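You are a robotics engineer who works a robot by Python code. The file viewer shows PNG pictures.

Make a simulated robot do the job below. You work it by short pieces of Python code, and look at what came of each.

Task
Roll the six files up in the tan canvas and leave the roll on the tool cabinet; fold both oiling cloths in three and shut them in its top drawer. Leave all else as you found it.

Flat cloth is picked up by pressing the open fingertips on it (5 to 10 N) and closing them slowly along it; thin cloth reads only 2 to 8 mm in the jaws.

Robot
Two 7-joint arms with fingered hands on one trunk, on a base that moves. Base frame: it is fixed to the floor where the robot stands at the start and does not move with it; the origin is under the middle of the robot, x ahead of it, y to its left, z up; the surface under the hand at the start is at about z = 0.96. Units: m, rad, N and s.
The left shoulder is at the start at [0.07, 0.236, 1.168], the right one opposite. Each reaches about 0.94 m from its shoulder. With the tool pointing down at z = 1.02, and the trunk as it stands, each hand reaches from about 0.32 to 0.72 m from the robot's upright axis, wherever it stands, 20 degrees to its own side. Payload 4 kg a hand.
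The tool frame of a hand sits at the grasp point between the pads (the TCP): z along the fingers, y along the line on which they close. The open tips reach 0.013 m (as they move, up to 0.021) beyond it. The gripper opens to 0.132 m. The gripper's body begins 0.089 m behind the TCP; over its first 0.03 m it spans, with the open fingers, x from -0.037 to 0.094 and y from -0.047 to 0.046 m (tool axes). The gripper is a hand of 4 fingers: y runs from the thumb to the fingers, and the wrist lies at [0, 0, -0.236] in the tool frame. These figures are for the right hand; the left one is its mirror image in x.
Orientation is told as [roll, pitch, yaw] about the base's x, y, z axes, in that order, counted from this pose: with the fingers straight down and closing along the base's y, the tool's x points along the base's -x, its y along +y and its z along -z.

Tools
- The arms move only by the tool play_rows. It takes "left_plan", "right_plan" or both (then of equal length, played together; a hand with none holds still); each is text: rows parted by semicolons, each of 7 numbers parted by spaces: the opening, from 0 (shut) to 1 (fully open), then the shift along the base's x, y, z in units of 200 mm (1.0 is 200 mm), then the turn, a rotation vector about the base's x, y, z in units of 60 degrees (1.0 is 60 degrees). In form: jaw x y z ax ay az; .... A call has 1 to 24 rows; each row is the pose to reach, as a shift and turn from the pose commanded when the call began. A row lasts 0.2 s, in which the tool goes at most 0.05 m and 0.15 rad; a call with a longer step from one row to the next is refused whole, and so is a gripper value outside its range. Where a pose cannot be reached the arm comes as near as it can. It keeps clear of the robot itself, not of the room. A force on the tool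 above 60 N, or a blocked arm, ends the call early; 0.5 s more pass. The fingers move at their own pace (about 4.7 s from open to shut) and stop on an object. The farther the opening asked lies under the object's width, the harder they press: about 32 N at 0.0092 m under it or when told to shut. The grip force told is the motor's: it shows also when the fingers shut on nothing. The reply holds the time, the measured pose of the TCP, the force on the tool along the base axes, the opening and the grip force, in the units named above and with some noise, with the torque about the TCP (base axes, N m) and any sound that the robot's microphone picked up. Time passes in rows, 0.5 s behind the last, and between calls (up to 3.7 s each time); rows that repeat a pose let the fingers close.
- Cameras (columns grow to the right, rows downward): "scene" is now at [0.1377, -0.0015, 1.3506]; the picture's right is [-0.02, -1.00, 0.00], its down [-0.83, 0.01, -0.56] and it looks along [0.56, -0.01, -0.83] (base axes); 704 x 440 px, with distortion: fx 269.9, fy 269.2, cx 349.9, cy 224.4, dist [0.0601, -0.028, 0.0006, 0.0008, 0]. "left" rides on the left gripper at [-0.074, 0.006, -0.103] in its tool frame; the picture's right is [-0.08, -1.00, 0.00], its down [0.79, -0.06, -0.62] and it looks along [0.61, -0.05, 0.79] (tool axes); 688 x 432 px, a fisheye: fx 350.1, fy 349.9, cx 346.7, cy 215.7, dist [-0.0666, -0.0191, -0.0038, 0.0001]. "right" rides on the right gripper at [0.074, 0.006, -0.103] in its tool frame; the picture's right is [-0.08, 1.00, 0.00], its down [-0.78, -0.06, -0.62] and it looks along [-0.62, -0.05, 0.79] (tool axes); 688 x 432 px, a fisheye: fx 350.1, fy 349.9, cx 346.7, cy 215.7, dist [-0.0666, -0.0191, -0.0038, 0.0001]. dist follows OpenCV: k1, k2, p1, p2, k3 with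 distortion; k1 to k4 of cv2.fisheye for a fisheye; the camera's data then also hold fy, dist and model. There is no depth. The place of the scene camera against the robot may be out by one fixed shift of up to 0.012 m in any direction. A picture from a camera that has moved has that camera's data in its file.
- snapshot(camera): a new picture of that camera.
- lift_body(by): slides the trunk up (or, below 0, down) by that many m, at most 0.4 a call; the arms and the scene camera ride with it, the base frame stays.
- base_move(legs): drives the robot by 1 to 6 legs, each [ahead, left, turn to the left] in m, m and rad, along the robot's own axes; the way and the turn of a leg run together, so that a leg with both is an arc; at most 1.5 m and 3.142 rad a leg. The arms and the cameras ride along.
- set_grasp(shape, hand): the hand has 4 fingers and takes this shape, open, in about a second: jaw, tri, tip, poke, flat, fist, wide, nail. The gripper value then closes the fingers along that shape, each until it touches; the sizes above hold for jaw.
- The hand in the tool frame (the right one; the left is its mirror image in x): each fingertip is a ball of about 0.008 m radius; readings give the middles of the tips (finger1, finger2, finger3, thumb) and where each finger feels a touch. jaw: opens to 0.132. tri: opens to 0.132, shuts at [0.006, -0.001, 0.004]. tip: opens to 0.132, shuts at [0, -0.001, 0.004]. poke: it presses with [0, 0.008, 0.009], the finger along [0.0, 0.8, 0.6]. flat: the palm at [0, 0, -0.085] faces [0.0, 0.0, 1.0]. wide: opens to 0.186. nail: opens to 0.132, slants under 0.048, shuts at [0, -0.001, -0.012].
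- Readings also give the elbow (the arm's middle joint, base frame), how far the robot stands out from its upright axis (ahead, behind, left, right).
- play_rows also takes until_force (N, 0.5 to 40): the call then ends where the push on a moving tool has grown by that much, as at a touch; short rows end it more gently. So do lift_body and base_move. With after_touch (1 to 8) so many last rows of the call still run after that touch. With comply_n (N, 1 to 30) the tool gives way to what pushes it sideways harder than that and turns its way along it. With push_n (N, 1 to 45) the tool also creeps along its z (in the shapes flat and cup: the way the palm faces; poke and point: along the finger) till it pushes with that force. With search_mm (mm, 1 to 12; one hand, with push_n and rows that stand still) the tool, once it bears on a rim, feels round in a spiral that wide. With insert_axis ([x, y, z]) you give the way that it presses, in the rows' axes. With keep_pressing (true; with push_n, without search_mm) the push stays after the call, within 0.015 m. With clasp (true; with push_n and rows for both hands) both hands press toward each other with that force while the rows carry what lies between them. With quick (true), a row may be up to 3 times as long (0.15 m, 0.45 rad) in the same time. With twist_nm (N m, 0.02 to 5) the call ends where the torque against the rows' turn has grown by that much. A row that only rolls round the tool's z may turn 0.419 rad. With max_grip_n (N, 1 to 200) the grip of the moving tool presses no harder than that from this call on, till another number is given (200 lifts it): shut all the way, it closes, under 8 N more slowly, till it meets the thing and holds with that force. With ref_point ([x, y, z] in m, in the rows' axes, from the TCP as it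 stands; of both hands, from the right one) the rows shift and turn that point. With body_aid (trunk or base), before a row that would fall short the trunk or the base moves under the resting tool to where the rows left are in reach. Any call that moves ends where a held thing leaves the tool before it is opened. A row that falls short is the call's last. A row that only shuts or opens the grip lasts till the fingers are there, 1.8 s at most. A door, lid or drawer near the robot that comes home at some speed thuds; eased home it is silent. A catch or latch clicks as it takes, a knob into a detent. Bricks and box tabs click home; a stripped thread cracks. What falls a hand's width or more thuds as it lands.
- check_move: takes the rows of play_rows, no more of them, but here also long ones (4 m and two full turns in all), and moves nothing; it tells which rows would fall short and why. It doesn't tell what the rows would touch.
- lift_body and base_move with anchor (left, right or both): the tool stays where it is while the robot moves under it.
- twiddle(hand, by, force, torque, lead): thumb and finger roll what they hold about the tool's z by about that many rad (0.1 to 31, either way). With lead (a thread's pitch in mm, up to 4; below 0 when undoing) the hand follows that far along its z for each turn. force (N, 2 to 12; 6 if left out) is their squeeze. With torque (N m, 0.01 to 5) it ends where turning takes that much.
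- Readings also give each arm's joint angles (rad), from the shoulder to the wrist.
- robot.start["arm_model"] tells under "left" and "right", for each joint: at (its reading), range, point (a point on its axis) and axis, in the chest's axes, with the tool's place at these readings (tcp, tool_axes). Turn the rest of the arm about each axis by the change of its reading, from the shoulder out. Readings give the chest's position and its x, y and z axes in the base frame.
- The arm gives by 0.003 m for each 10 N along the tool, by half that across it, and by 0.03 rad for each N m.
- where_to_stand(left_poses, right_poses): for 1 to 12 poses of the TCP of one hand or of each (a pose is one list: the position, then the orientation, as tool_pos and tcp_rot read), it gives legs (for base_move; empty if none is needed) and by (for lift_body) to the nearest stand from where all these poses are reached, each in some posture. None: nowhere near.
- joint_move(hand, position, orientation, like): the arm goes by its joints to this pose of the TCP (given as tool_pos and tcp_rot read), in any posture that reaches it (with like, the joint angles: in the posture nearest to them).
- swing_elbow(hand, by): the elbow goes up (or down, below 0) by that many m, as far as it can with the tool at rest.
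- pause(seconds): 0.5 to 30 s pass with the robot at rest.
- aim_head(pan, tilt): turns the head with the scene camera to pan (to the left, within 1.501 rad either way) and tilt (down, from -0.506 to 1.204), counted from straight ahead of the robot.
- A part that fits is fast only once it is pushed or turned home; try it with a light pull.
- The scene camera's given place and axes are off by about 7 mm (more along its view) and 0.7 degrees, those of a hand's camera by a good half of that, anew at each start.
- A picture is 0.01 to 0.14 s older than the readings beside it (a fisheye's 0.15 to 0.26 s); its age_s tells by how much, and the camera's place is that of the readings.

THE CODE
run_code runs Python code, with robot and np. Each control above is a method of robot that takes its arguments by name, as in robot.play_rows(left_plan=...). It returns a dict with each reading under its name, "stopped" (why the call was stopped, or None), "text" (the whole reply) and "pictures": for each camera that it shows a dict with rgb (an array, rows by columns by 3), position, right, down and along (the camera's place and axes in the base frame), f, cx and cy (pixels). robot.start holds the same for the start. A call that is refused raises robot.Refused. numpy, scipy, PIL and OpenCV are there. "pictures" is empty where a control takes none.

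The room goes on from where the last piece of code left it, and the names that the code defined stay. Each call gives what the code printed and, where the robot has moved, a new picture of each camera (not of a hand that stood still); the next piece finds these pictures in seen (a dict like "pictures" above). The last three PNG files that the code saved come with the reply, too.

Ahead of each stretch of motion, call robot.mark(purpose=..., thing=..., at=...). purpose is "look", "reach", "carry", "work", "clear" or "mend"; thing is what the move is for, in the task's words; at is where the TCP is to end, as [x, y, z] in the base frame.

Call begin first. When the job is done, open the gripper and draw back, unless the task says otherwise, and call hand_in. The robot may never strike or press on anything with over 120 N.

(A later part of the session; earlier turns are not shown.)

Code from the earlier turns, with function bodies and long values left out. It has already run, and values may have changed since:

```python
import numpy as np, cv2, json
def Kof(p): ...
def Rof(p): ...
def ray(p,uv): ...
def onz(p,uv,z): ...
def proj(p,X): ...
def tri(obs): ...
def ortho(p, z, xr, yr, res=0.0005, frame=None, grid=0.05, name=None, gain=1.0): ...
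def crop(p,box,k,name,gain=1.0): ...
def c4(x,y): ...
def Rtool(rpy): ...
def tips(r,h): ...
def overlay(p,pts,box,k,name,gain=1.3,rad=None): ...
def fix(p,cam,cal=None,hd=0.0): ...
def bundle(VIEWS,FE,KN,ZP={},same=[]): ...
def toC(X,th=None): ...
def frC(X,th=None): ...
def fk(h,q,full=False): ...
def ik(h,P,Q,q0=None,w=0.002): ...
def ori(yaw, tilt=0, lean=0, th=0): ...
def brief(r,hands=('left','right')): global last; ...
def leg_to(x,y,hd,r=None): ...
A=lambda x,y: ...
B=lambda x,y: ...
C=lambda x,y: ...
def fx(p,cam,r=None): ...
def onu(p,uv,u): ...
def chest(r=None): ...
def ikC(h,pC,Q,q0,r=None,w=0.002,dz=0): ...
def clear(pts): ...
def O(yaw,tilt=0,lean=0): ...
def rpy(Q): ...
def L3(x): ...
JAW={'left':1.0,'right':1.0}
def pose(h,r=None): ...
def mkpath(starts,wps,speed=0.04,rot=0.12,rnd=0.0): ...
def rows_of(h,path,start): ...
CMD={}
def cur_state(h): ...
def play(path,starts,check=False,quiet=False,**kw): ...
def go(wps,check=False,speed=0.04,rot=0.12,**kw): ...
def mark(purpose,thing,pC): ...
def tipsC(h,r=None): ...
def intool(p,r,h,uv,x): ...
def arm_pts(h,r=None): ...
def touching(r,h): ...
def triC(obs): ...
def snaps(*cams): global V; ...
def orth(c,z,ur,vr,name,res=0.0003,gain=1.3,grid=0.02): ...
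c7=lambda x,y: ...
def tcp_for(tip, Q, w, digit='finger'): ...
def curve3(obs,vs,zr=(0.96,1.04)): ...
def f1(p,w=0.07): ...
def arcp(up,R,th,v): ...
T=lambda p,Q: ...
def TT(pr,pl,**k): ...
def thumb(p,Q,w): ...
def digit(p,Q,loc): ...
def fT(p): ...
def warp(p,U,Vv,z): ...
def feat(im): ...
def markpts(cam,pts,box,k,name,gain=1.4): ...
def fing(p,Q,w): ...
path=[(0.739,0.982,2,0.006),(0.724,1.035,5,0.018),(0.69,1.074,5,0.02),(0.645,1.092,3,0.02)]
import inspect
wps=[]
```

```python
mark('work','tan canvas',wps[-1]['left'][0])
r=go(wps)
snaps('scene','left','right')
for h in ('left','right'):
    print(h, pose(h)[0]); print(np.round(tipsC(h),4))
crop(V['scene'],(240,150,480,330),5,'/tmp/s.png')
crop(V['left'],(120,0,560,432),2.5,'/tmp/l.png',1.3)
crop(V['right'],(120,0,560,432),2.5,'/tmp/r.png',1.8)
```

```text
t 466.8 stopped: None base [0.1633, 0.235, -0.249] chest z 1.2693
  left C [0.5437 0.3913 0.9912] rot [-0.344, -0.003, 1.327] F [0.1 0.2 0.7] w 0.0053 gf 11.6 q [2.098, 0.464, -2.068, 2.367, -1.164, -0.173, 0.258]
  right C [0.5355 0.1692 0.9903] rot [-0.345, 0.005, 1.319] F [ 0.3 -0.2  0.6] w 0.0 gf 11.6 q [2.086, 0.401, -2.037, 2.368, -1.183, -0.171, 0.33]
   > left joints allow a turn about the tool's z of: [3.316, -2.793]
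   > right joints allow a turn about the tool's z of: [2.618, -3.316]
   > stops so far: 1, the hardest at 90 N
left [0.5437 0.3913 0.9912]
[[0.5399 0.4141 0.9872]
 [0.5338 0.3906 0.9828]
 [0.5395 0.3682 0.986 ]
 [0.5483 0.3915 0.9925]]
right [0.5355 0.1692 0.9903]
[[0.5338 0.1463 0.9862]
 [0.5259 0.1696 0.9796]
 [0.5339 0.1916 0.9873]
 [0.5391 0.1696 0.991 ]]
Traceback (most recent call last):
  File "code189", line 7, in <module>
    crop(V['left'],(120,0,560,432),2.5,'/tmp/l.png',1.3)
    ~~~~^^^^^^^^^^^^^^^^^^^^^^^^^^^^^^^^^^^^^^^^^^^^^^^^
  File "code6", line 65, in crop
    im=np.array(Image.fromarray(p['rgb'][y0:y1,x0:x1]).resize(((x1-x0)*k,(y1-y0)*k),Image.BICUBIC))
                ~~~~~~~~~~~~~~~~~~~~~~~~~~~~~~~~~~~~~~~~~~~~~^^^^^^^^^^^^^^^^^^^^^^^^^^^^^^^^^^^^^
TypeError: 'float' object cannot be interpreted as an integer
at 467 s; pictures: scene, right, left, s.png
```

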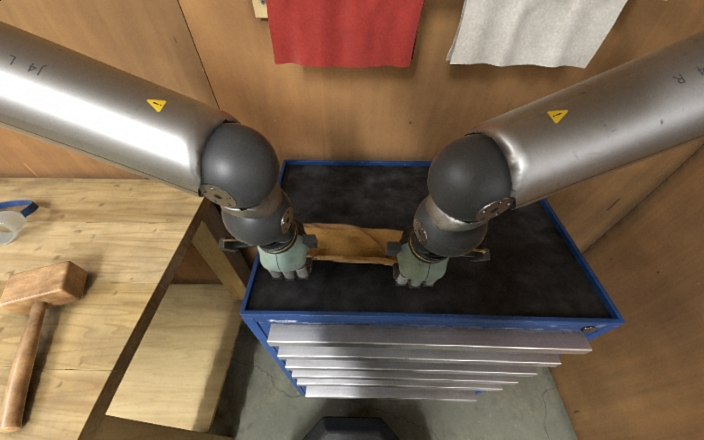

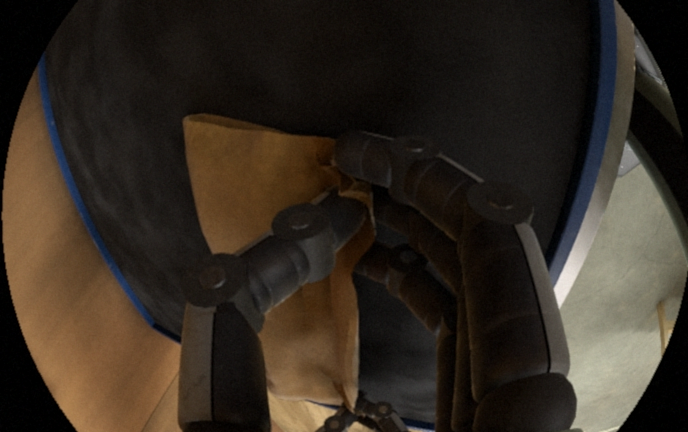

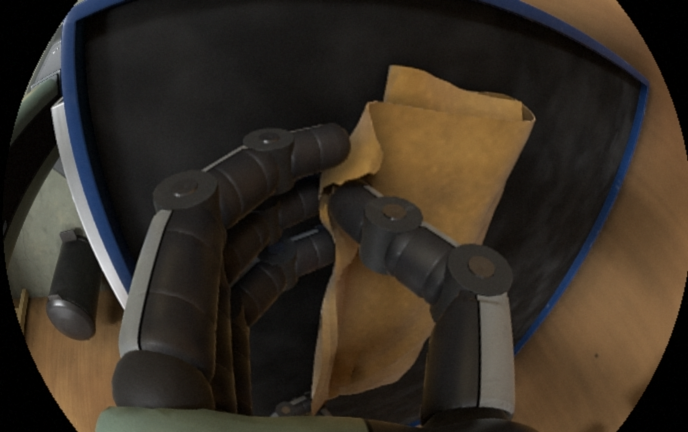

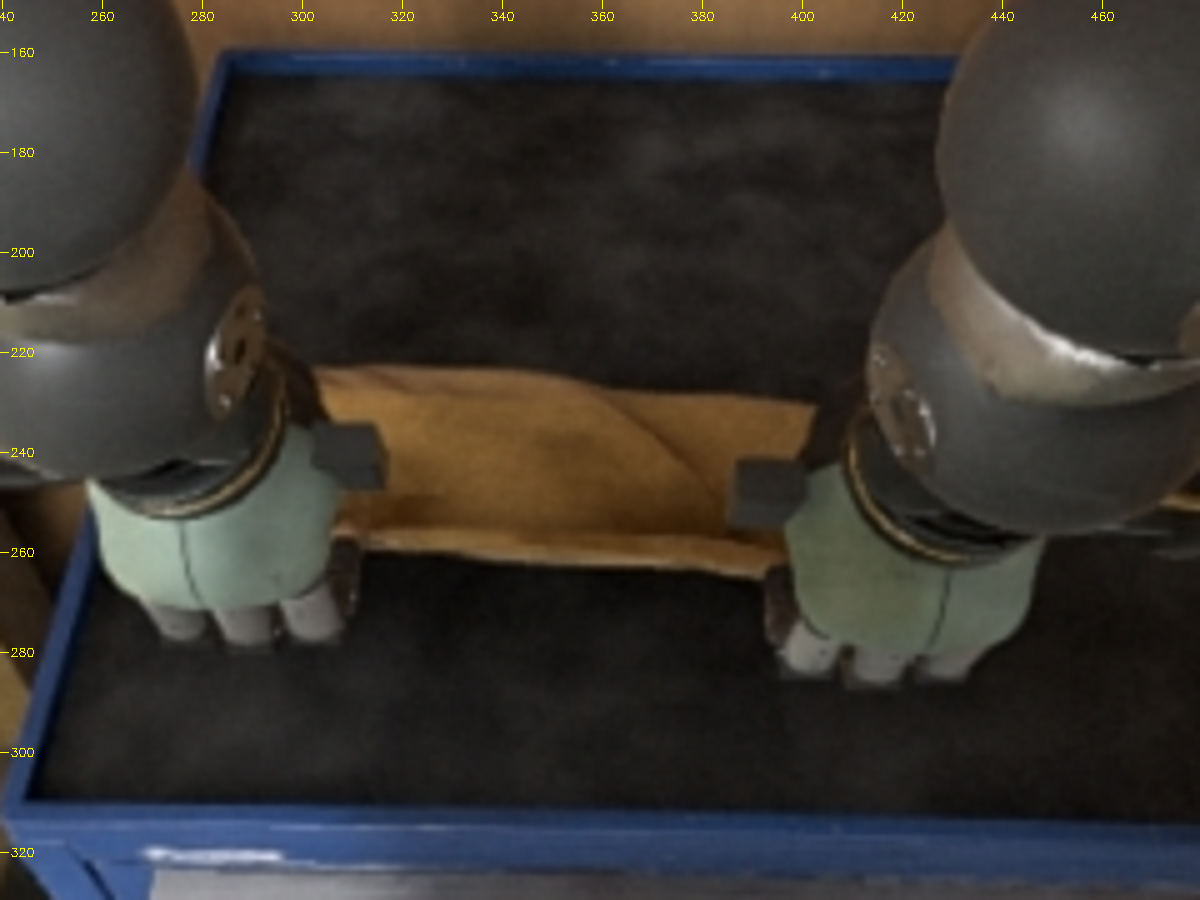

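```python
crop(V['left'],(260,40,560,432),3,'/tmp/l.png',1.3)
crop(V['right'],(150,80,450,432),3,'/tmp/r.png',2.2)
for nm,uv,z in (('L near fold end',(390,66),0.968),('L far fold end',(533,121),0.975),('L I corner',(521,101),0.965),('L T edge near',(372,102),0.975)):
    print(nm,np.round(toC(onz(V['left'],uv,z)),4))
for nm,uv,z in (('R far fold end',(184,119),0.972),('R T edge near',(330,137),0.975)):
    print(nm,np.round(toC(onz(V['right'],uv,z)),4))
for uv in ((303,223),(340,223),(365,228),(402,230)):
    print(uv,np.round(toC(onz(V['scene'],uv,0.98)),4))
orth('scene',0.98,(0.42,0.72),(0.08,0.50),'/tmp/o.png',0.0004,1.2)
```

```text
L near fold end [0.5685 0.4372 0.968 ]
L far fold end [0.6578 0.4171 0.975 ]
L I corner [0.6548 0.4247 0.965 ]
L T edge near [0.5592 0.424  0.975 ]
R far fold end [0.6271 0.1409 0.972 ]
R T edge near [0.5463 0.1464 0.975 ]
(303, 223) [0.6478 0.3916 0.98  ]
(340, 223) [0.6495 0.3071 0.98  ]
(365, 228) [0.6358 0.2502 0.98  ]
(402, 230) [0.6316 0.1677 0.98  ]
at 467 s; pictures: l.png, r.png, o.png
```

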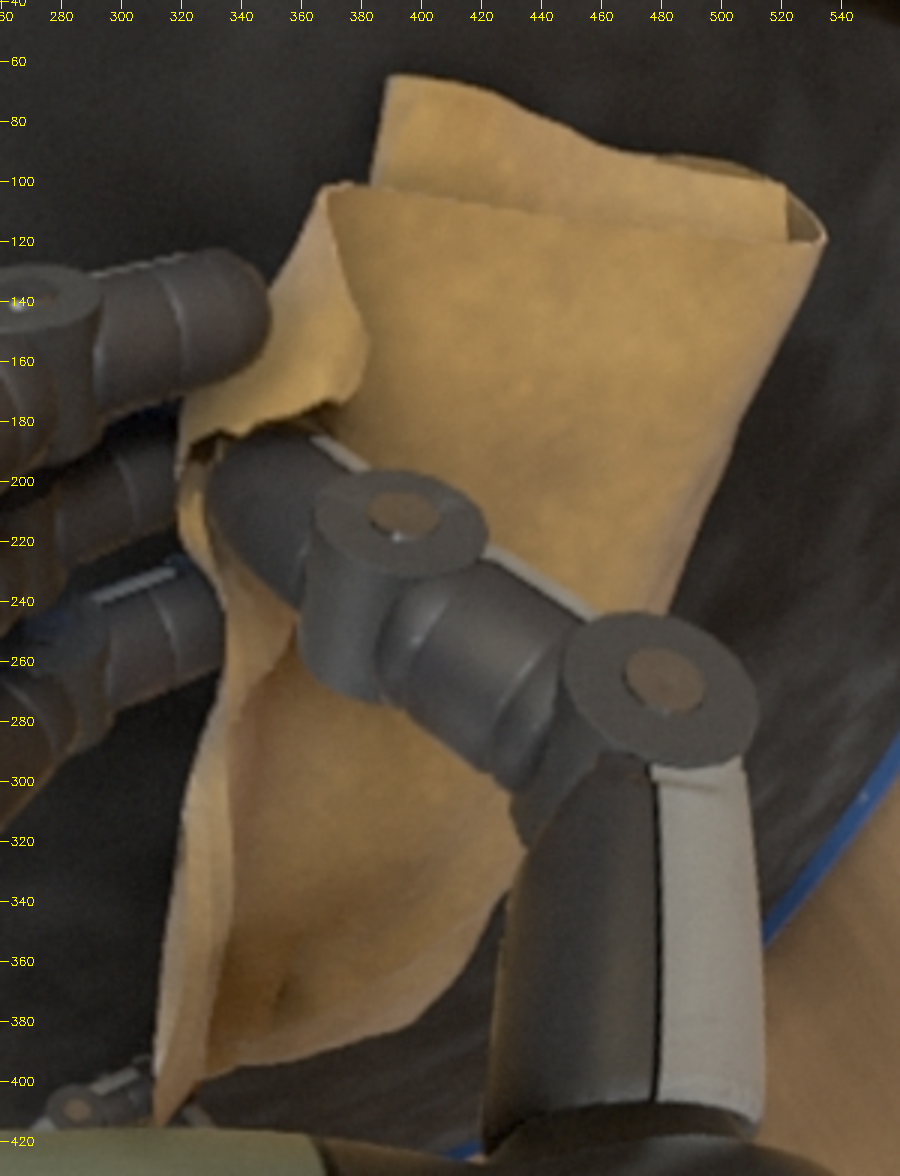

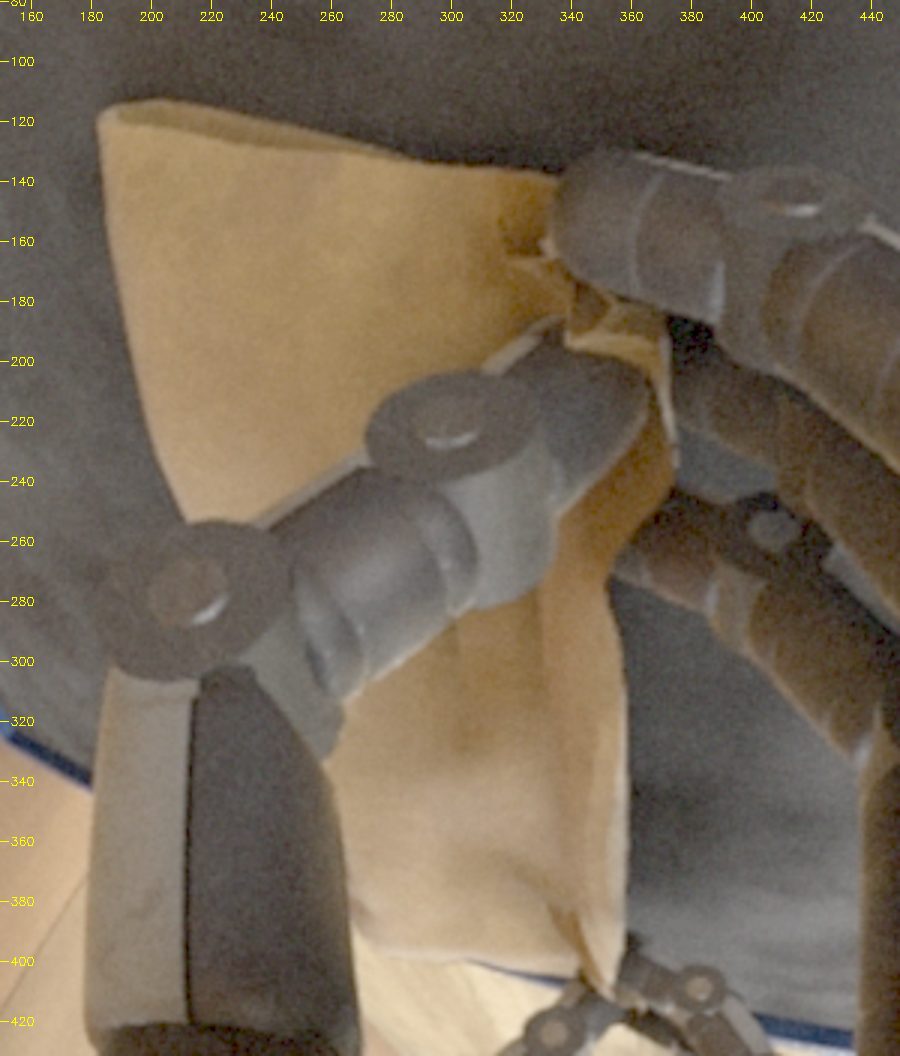

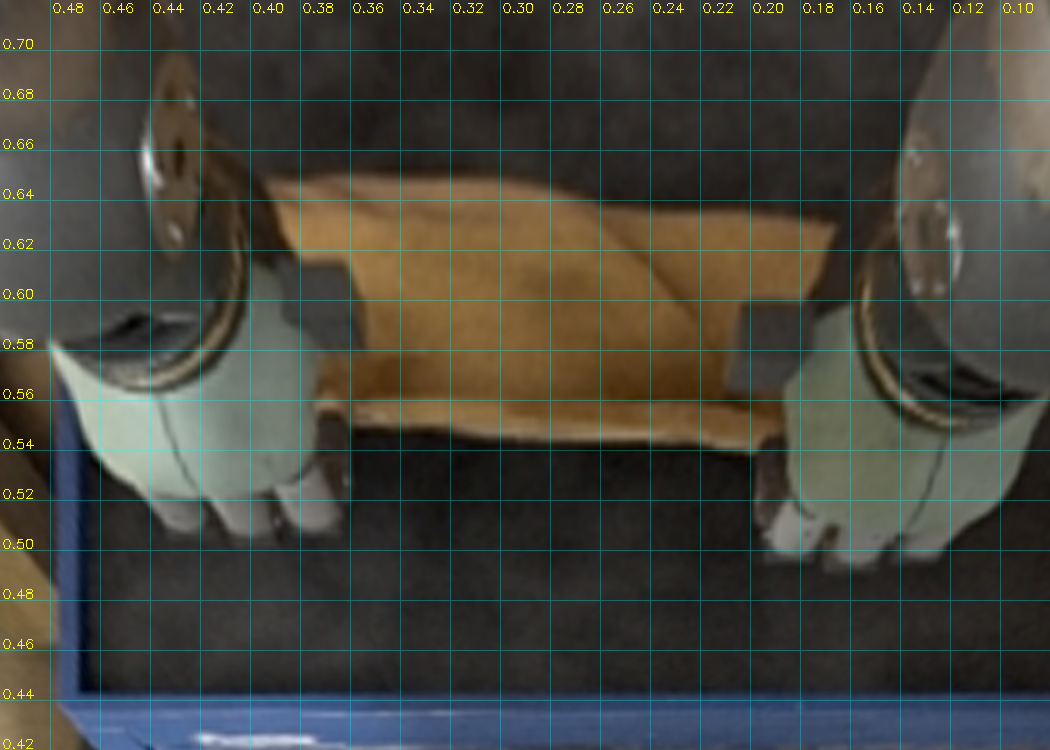

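```python
tL=np.array([0.548,0.391,0.990]); tR=np.array([0.537,0.169,0.989])
wps=[]
for w,t in ((0.010,14),(0.020,7),(0.030,0),(0.040,-6),(0.045,-12)):
    Q=O(90,t)
    wps.append(dict(left=(tcp_for(tL,Q,w,'thumb'),Q,w),right=(tcp_for(tR,Q,w,'thumb'),Q,w),n=2))
    print(np.round(wps[-1]['left'][0],4),np.round(fing(wps[-1]['right'][0],Q,w),4))
c=go(wps,check=True)
mark('work','tan canvas',wps[-1]['left'][0])
r=go(wps)
snaps('scene','left','right')
for h in ('left','right'):
    print(h, pose(h)[0]); print(np.round(tipsC(h),4))
crop(V['scene'],(240,150,480,330),5,'/tmp/s.png')
crop(V['left'],(200,20,600,432),3,'/tmp/l.png',1.3)
crop(V['right'],(100,20,500,432),3,'/tmp/r.png',2.0)
```

```text
[0.5342 0.391  0.9896] [0.5346 0.169  0.9966]
[0.5293 0.391  0.9907] [0.5355 0.169  0.9969]
[0.5245 0.391  0.993 ] [0.5365 0.169  0.997 ]
[0.52  0.391 0.996] [0.5373 0.169  0.997 ]
[0.5183 0.391  0.9994] [0.5382 0.169  0.9969]
10 rows; every row is in reach
left fingertips at the last pose, as now bent (base frame): [[0.6, 0.275, 0.995], [0.587, 0.255, 0.995], [0.588, 0.231, 0.995], [0.604, 0.25, 0.995]]
right fingertips at the last pose, as now bent (base frame): [[0.523, 0.017, 0.993], [0.52, 0.042, 0.992], [0.536, 0.061, 0.993], [0.536, 0.038, 0.993]]
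t 469.4 stopped: None base [0.1633, 0.235, -0.249] chest z 1.2698
  left C [0.5189 0.3915 0.9977] rot [0.208, -0.002, 1.325] F [-0.2 -0.  -0.4] w 0.0428 gf 0.1 q [2.054, 0.471, -2.063, 2.019, -1.173, 0.48, -0.075]
  right C [0.5061 0.1693 0.9952] rot [0.209, 0.005, 1.323] F [-0.2 -0.5  0. ] w 0.0434 gf 0.0 q [2.03, 0.436, -2.023, 2.04, -1.175, 0.466, -0.012]
   > left joints allow a turn about the tool's z of: [2.967, -3.142]
   > right joints allow a turn about the tool's z of: [2.967, -3.142]
   > stops so far: 1, the hardest at 90 N
left [0.5189 0.3915 0.9977]
[[0.4884 0.4138 0.9987]
 [0.4889 0.3912 0.9991]
 [0.4888 0.3679 0.999 ]
 [0.5487 0.3916 0.9873]]
right [0.5061 0.1693 0.9952]
[[0.4757 0.1464 0.9968]
 [0.4764 0.1694 0.9969]
 [0.4752 0.1926 0.9965]
 [0.535  0.1693 0.985 ]]
at 469 s; pictures: scene, right, left, s.png, l.png, r.png
```

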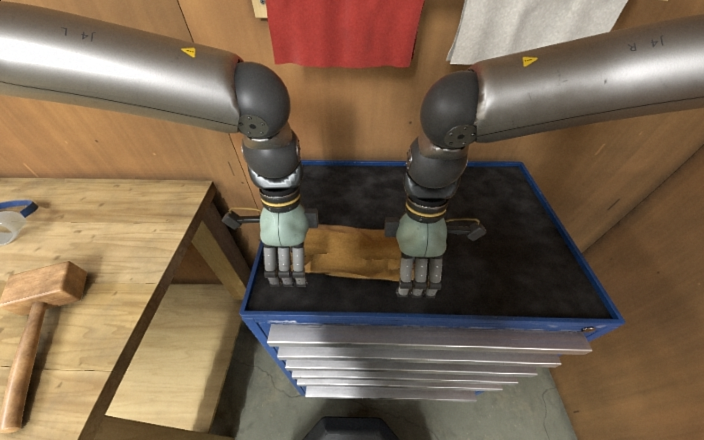

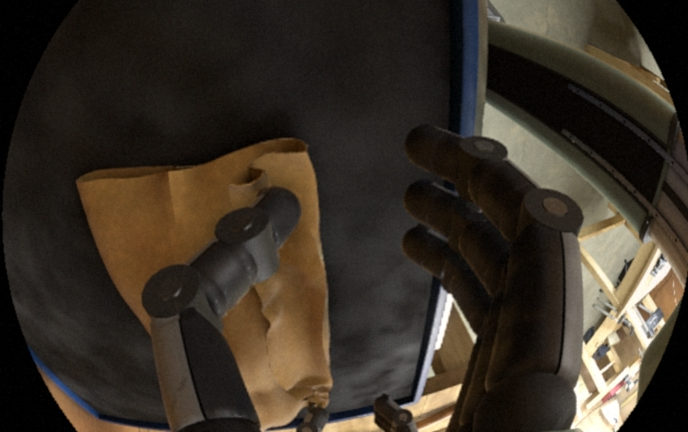

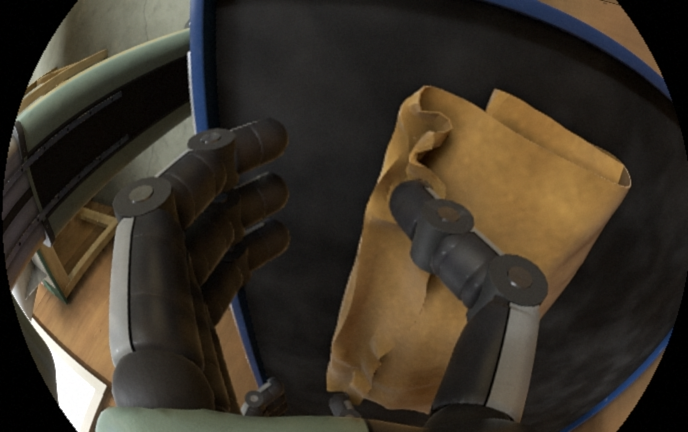

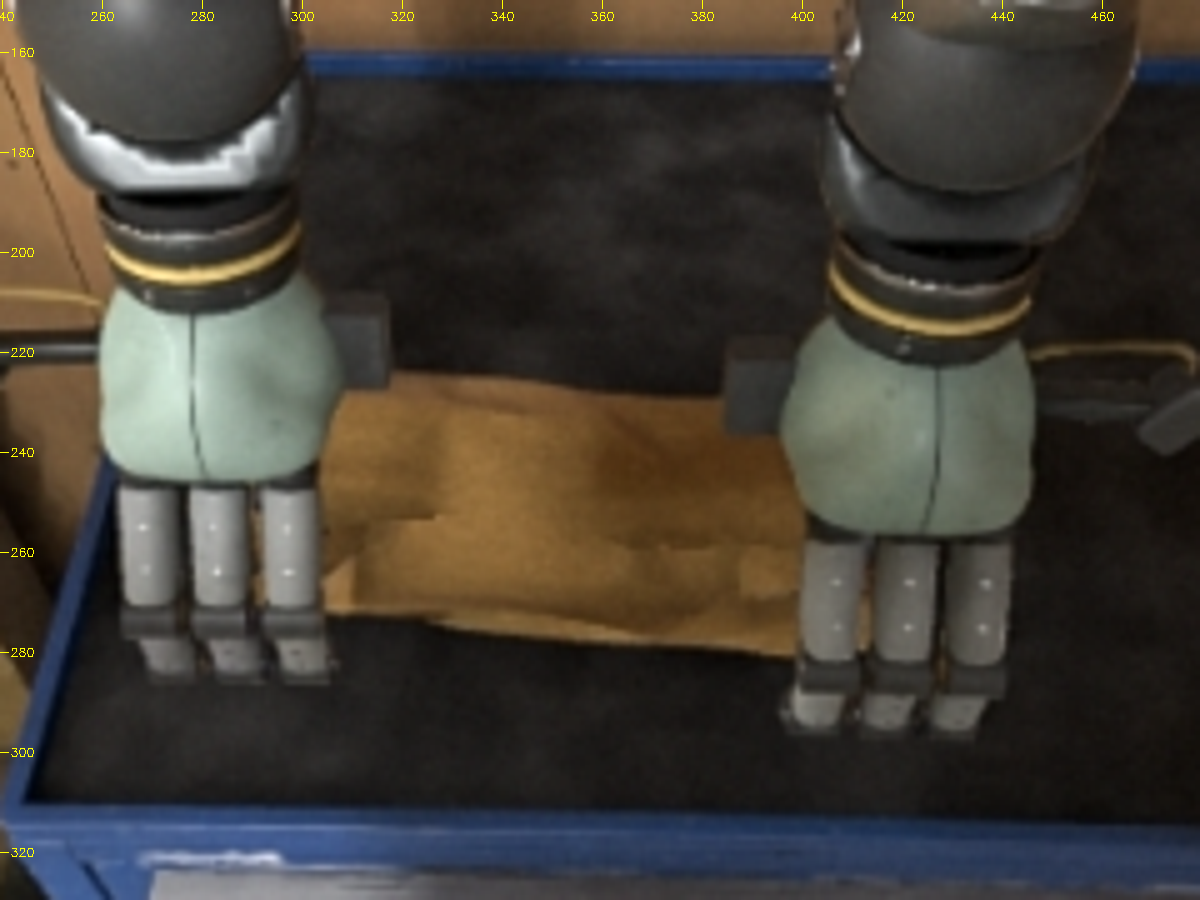

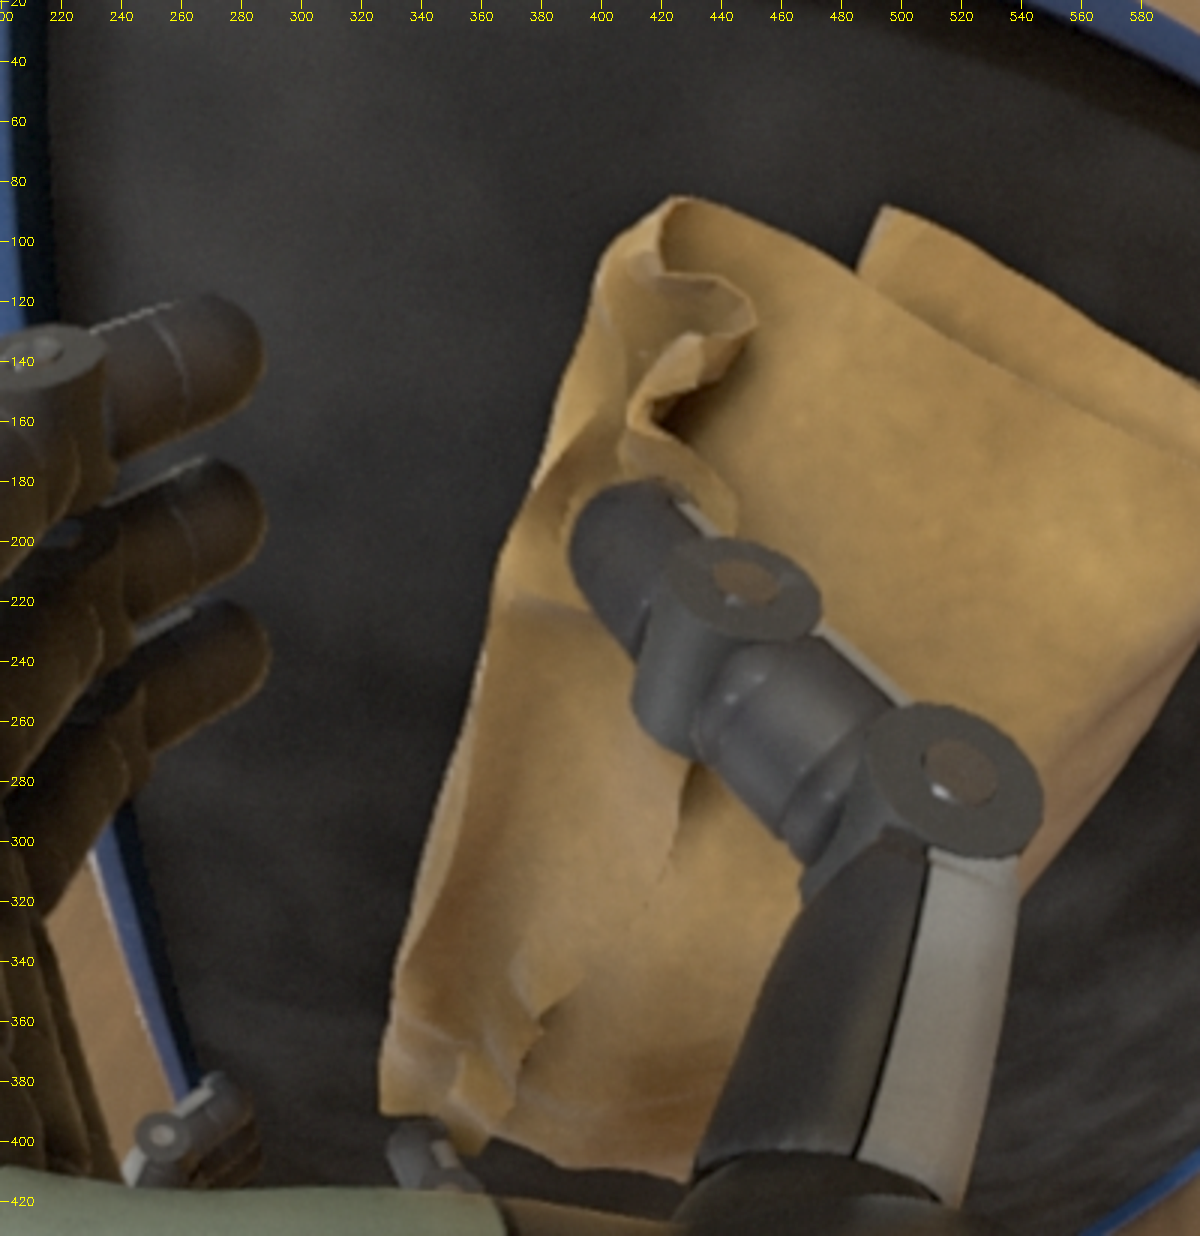

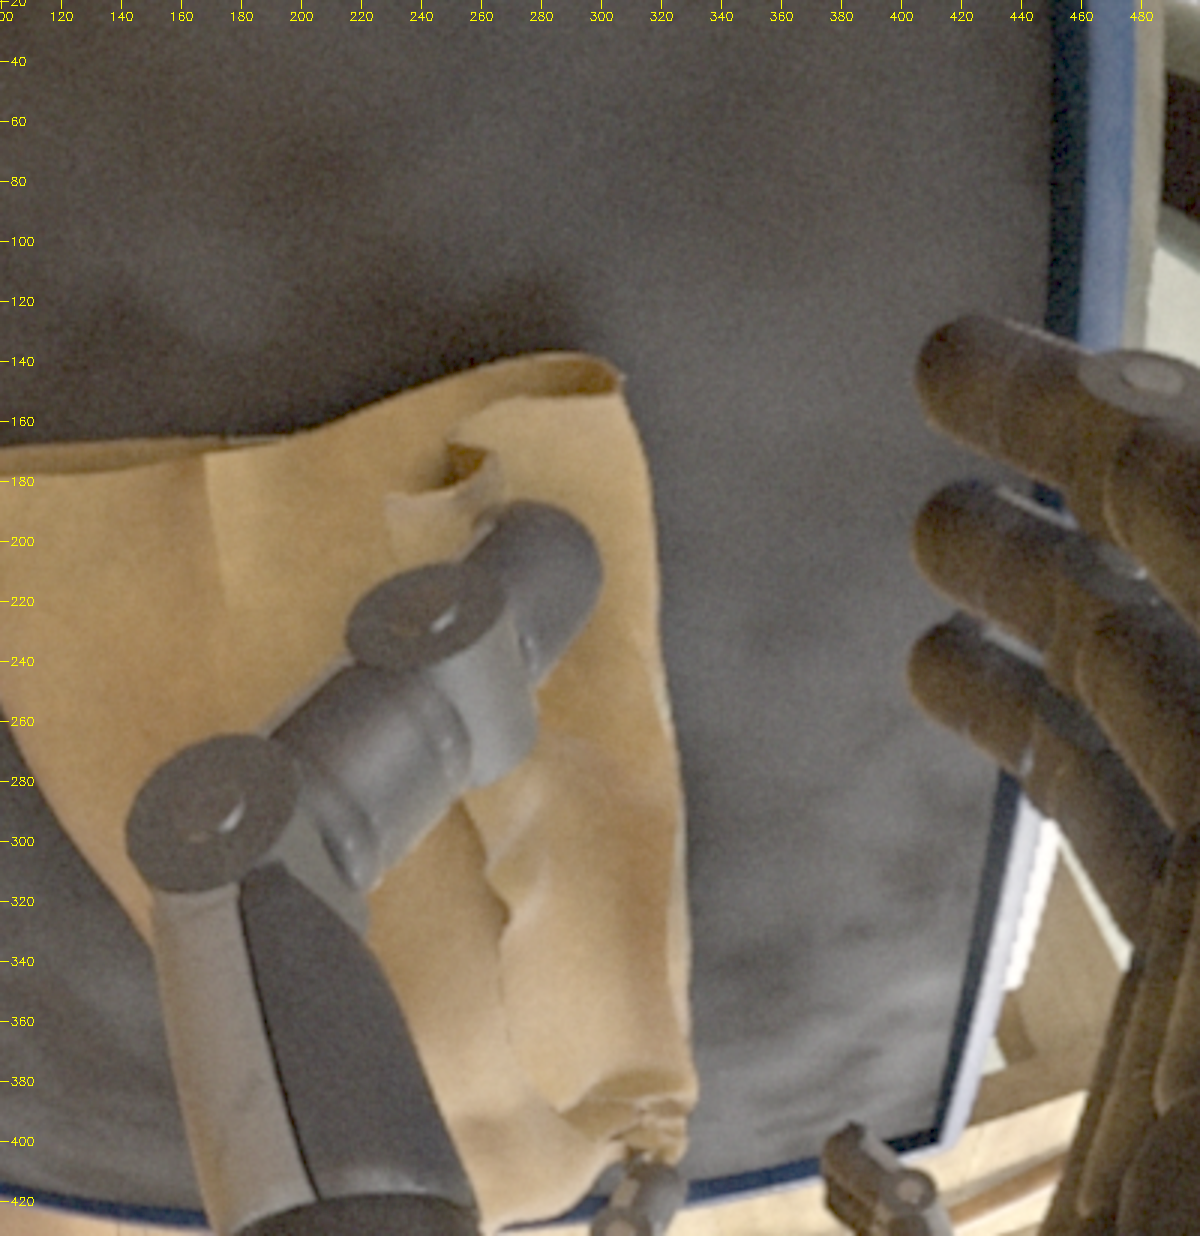

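```python
for nm,uv,z in (('hem edge at thumb',(444,195),0.968),('hem edge2',(428,280),0.97),('hem edge3',(380,358),0.97),('fold',(365,210),0.966),('fold2',(345,300),0.968),('fold left end',(422,88),0.966),('corner',(450,125),0.98),('near fold end',(494,89),0.968)):
    print('L',nm,np.round(toC(onz(V['left'],uv,z)),4))
for nm,uv,z in (('hem edge',(229,188),0.967),('hem edge2',(255,290),0.97),('hem edge3',(268,330),0.97),('fold',(318,200),0.966),('fold2',(327,300),0.968),('fold end',(305,145),0.966),('crease',(168,172),0.972),('N?',(175,167),0.964)):
    print('R',nm,np.round(toC(onz(V['right'],uv,z)),4))
orth('scene',0.968,(0.42,0.72),(0.08,0.50),'/tmp/o.png',0.0004,1.2)
orth('left',0.968,(0.44,0.70),(0.24,0.48),'/tmp/ol.png',0.0003,1.3)
orth('right',0.968,(0.44,0.70),(0.10,0.34),'/tmp/or.png',0.0003,2.0)
```

```text
L hem edge at thumb [0.5606 0.3848 0.968 ]
L hem edge2 [0.5656 0.3318 0.97  ]
L hem edge3 [0.5536 0.2401 0.97  ]
L fold [0.5259 0.3667 0.966 ]
L fold2 [0.522  0.2985 0.968 ]
L fold left end [0.5419 0.4309 0.966 ]
L corner [0.554  0.4225 0.98  ]
L near fold end [0.5702 0.438  0.968 ]
R hem edge [0.5527 0.1661 0.967 ]
R hem edge2 [0.5564 0.2289 0.97  ]
R hem edge3 [0.5587 0.2677 0.97  ]
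R fold [0.515  0.1817 0.966 ]
R fold2 [0.5188 0.2509 0.968 ]
R fold end [0.5172 0.1533 0.966 ]
R crease [0.5756 0.1494 0.972 ]
R N? [0.5748 0.1516 0.964 ]
at 469 s; pictures: o.png, ol.png, or.png
```

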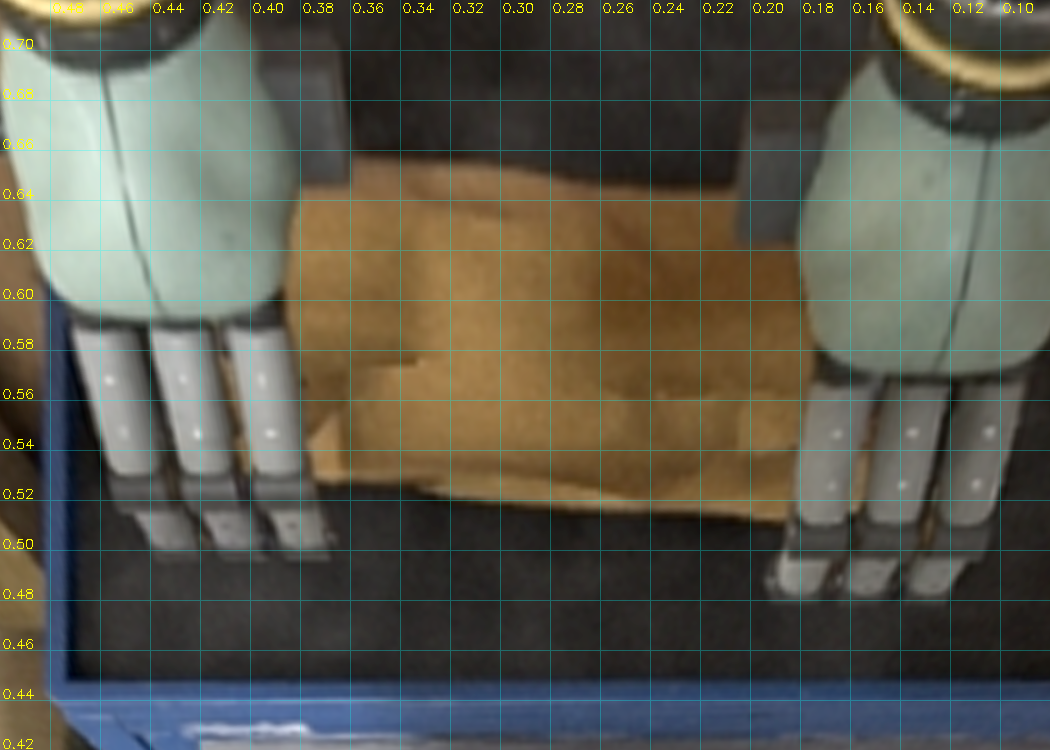

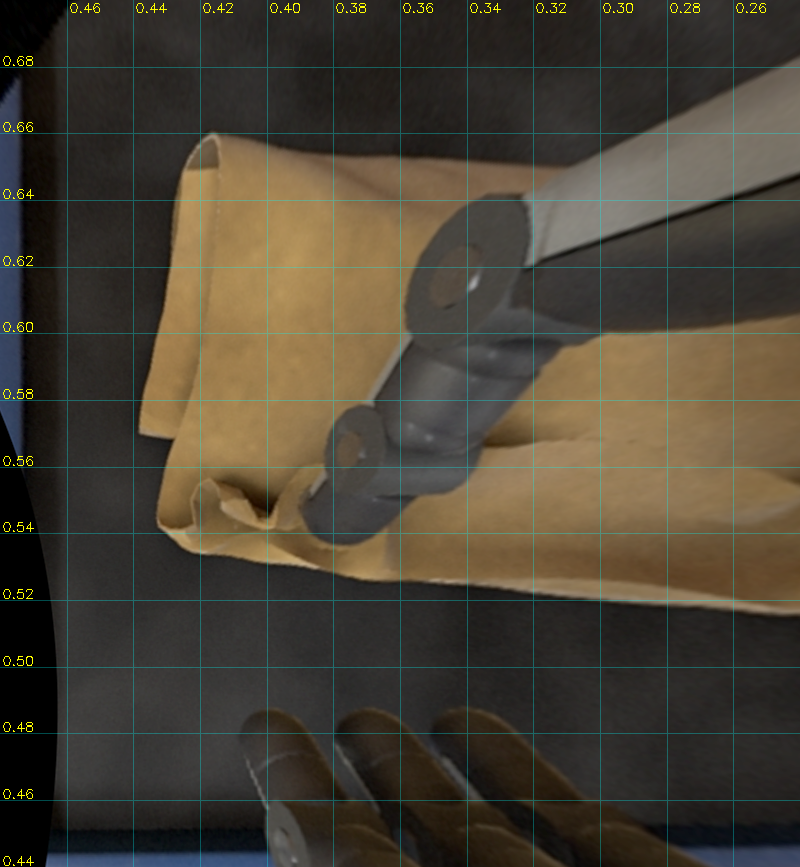

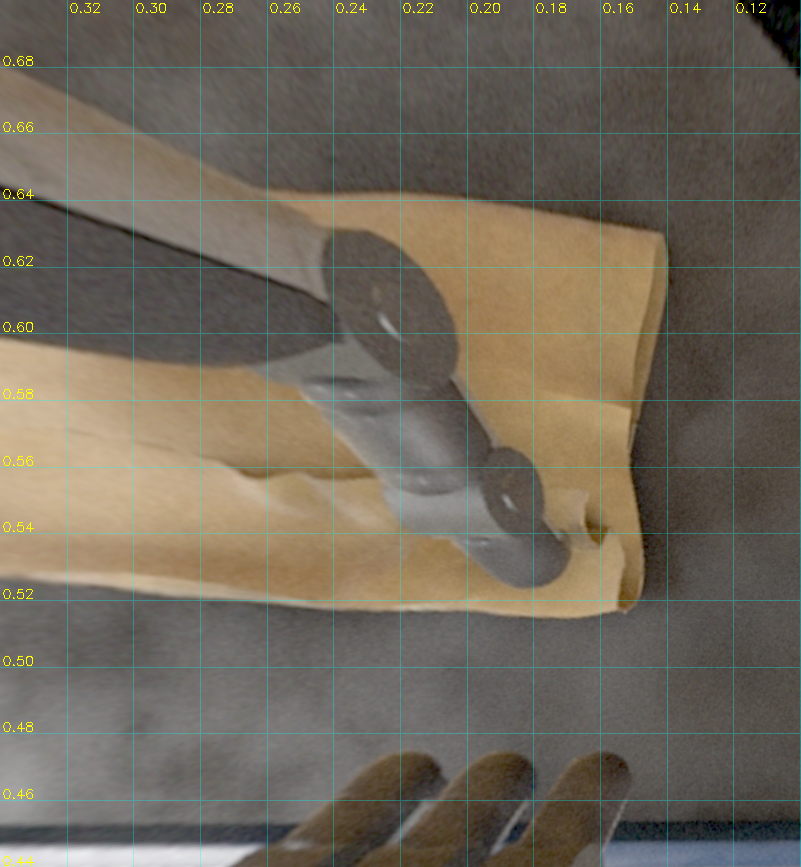

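```python
CMD.clear()
w=0.045
def TW(tl,tr,t,n):
    Q=O(90,t)
    return dict(left=(tcp_for(np.array(tl),Q,w,'thumb'),Q,w),right=(tcp_for(np.array(tr),Q,w,'thumb'),Q,w),n=n)
wps=[TW((0.553,0.384,0.979),(0.541,0.174,0.978),-12,2),TW((0.553,0.384,0.979),(0.541,0.174,0.978),-12,4),
     TW((0.495,0.387,0.979),(0.487,0.172,0.978),-16,11)]
c=go(wps,check=True)
mark('work','tan canvas',wps[-1]['left'][0])
r=go(wps,push_n=3.5)
CMD.clear()
snaps('scene','left','right')
for h in ('left','right'):
    print(h, pose(h)[0]); print(np.round(tipsC(h),4))
crop(V['scene'],(240,150,480,330),5,'/tmp/s.png')
crop(V['left'],(260,20,660,432),3,'/tmp/l.png',1.3)
crop(V['right'],(20,20,420,432),3,'/tmp/r.png',2.0)
```

```text
17 rows; every row is in reach
left fingertips at the last pose, as now bent (base frame): [[0.524, 0.29, 0.993], [0.518, 0.268, 0.993], [0.512, 0.245, 0.993], [0.575, 0.253, 0.977]]
right fingertips at the last pose, as now bent (base frame): [[0.451, 0.038, 0.993], [0.457, 0.06, 0.993], [0.463, 0.083, 0.993], [0.514, 0.046, 0.977]]
t 473.3 stopped: None base [0.1633, 0.235, -0.249] chest z 1.2699
  left C [0.4641 0.3869 0.9825] rot [0.276, 0.0, 1.319] F [ 0.9 -0.2  2.7] w 0.045 gf 0.0 q [2.0, 0.494, -2.025, 2.143, -1.161, 0.463, 0.03]
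  right C [0.4566 0.1716 0.9828] rot [0.278, -0.004, 1.323] F [ 0.5 -0.6  3.4] w 0.0446 gf 0.0 q [1.979, 0.466, -1.988, 2.15, -1.161, 0.457, 0.08]
   > left joints allow a turn about the tool's z of: [3.142, -2.967]
   > right joints allow a turn about the tool's z of: [2.967, -3.142]
   > stops so far: 1, the hardest at 90 N
left [0.4641 0.3869 0.9825]
[[0.4339 0.4094 0.9855]
 [0.4343 0.3868 0.9859]
 [0.434  0.3635 0.9859]
 [0.4944 0.3874 0.9706]]
right [0.4566 0.1716 0.9828]
[[0.4264 0.1487 0.9863]
 [0.427  0.1717 0.9866]
 [0.4259 0.1949 0.9865]
 [0.4859 0.1717 0.9696]]
at 473 s; pictures: scene, right, left, s.png, l.png, r.png
```

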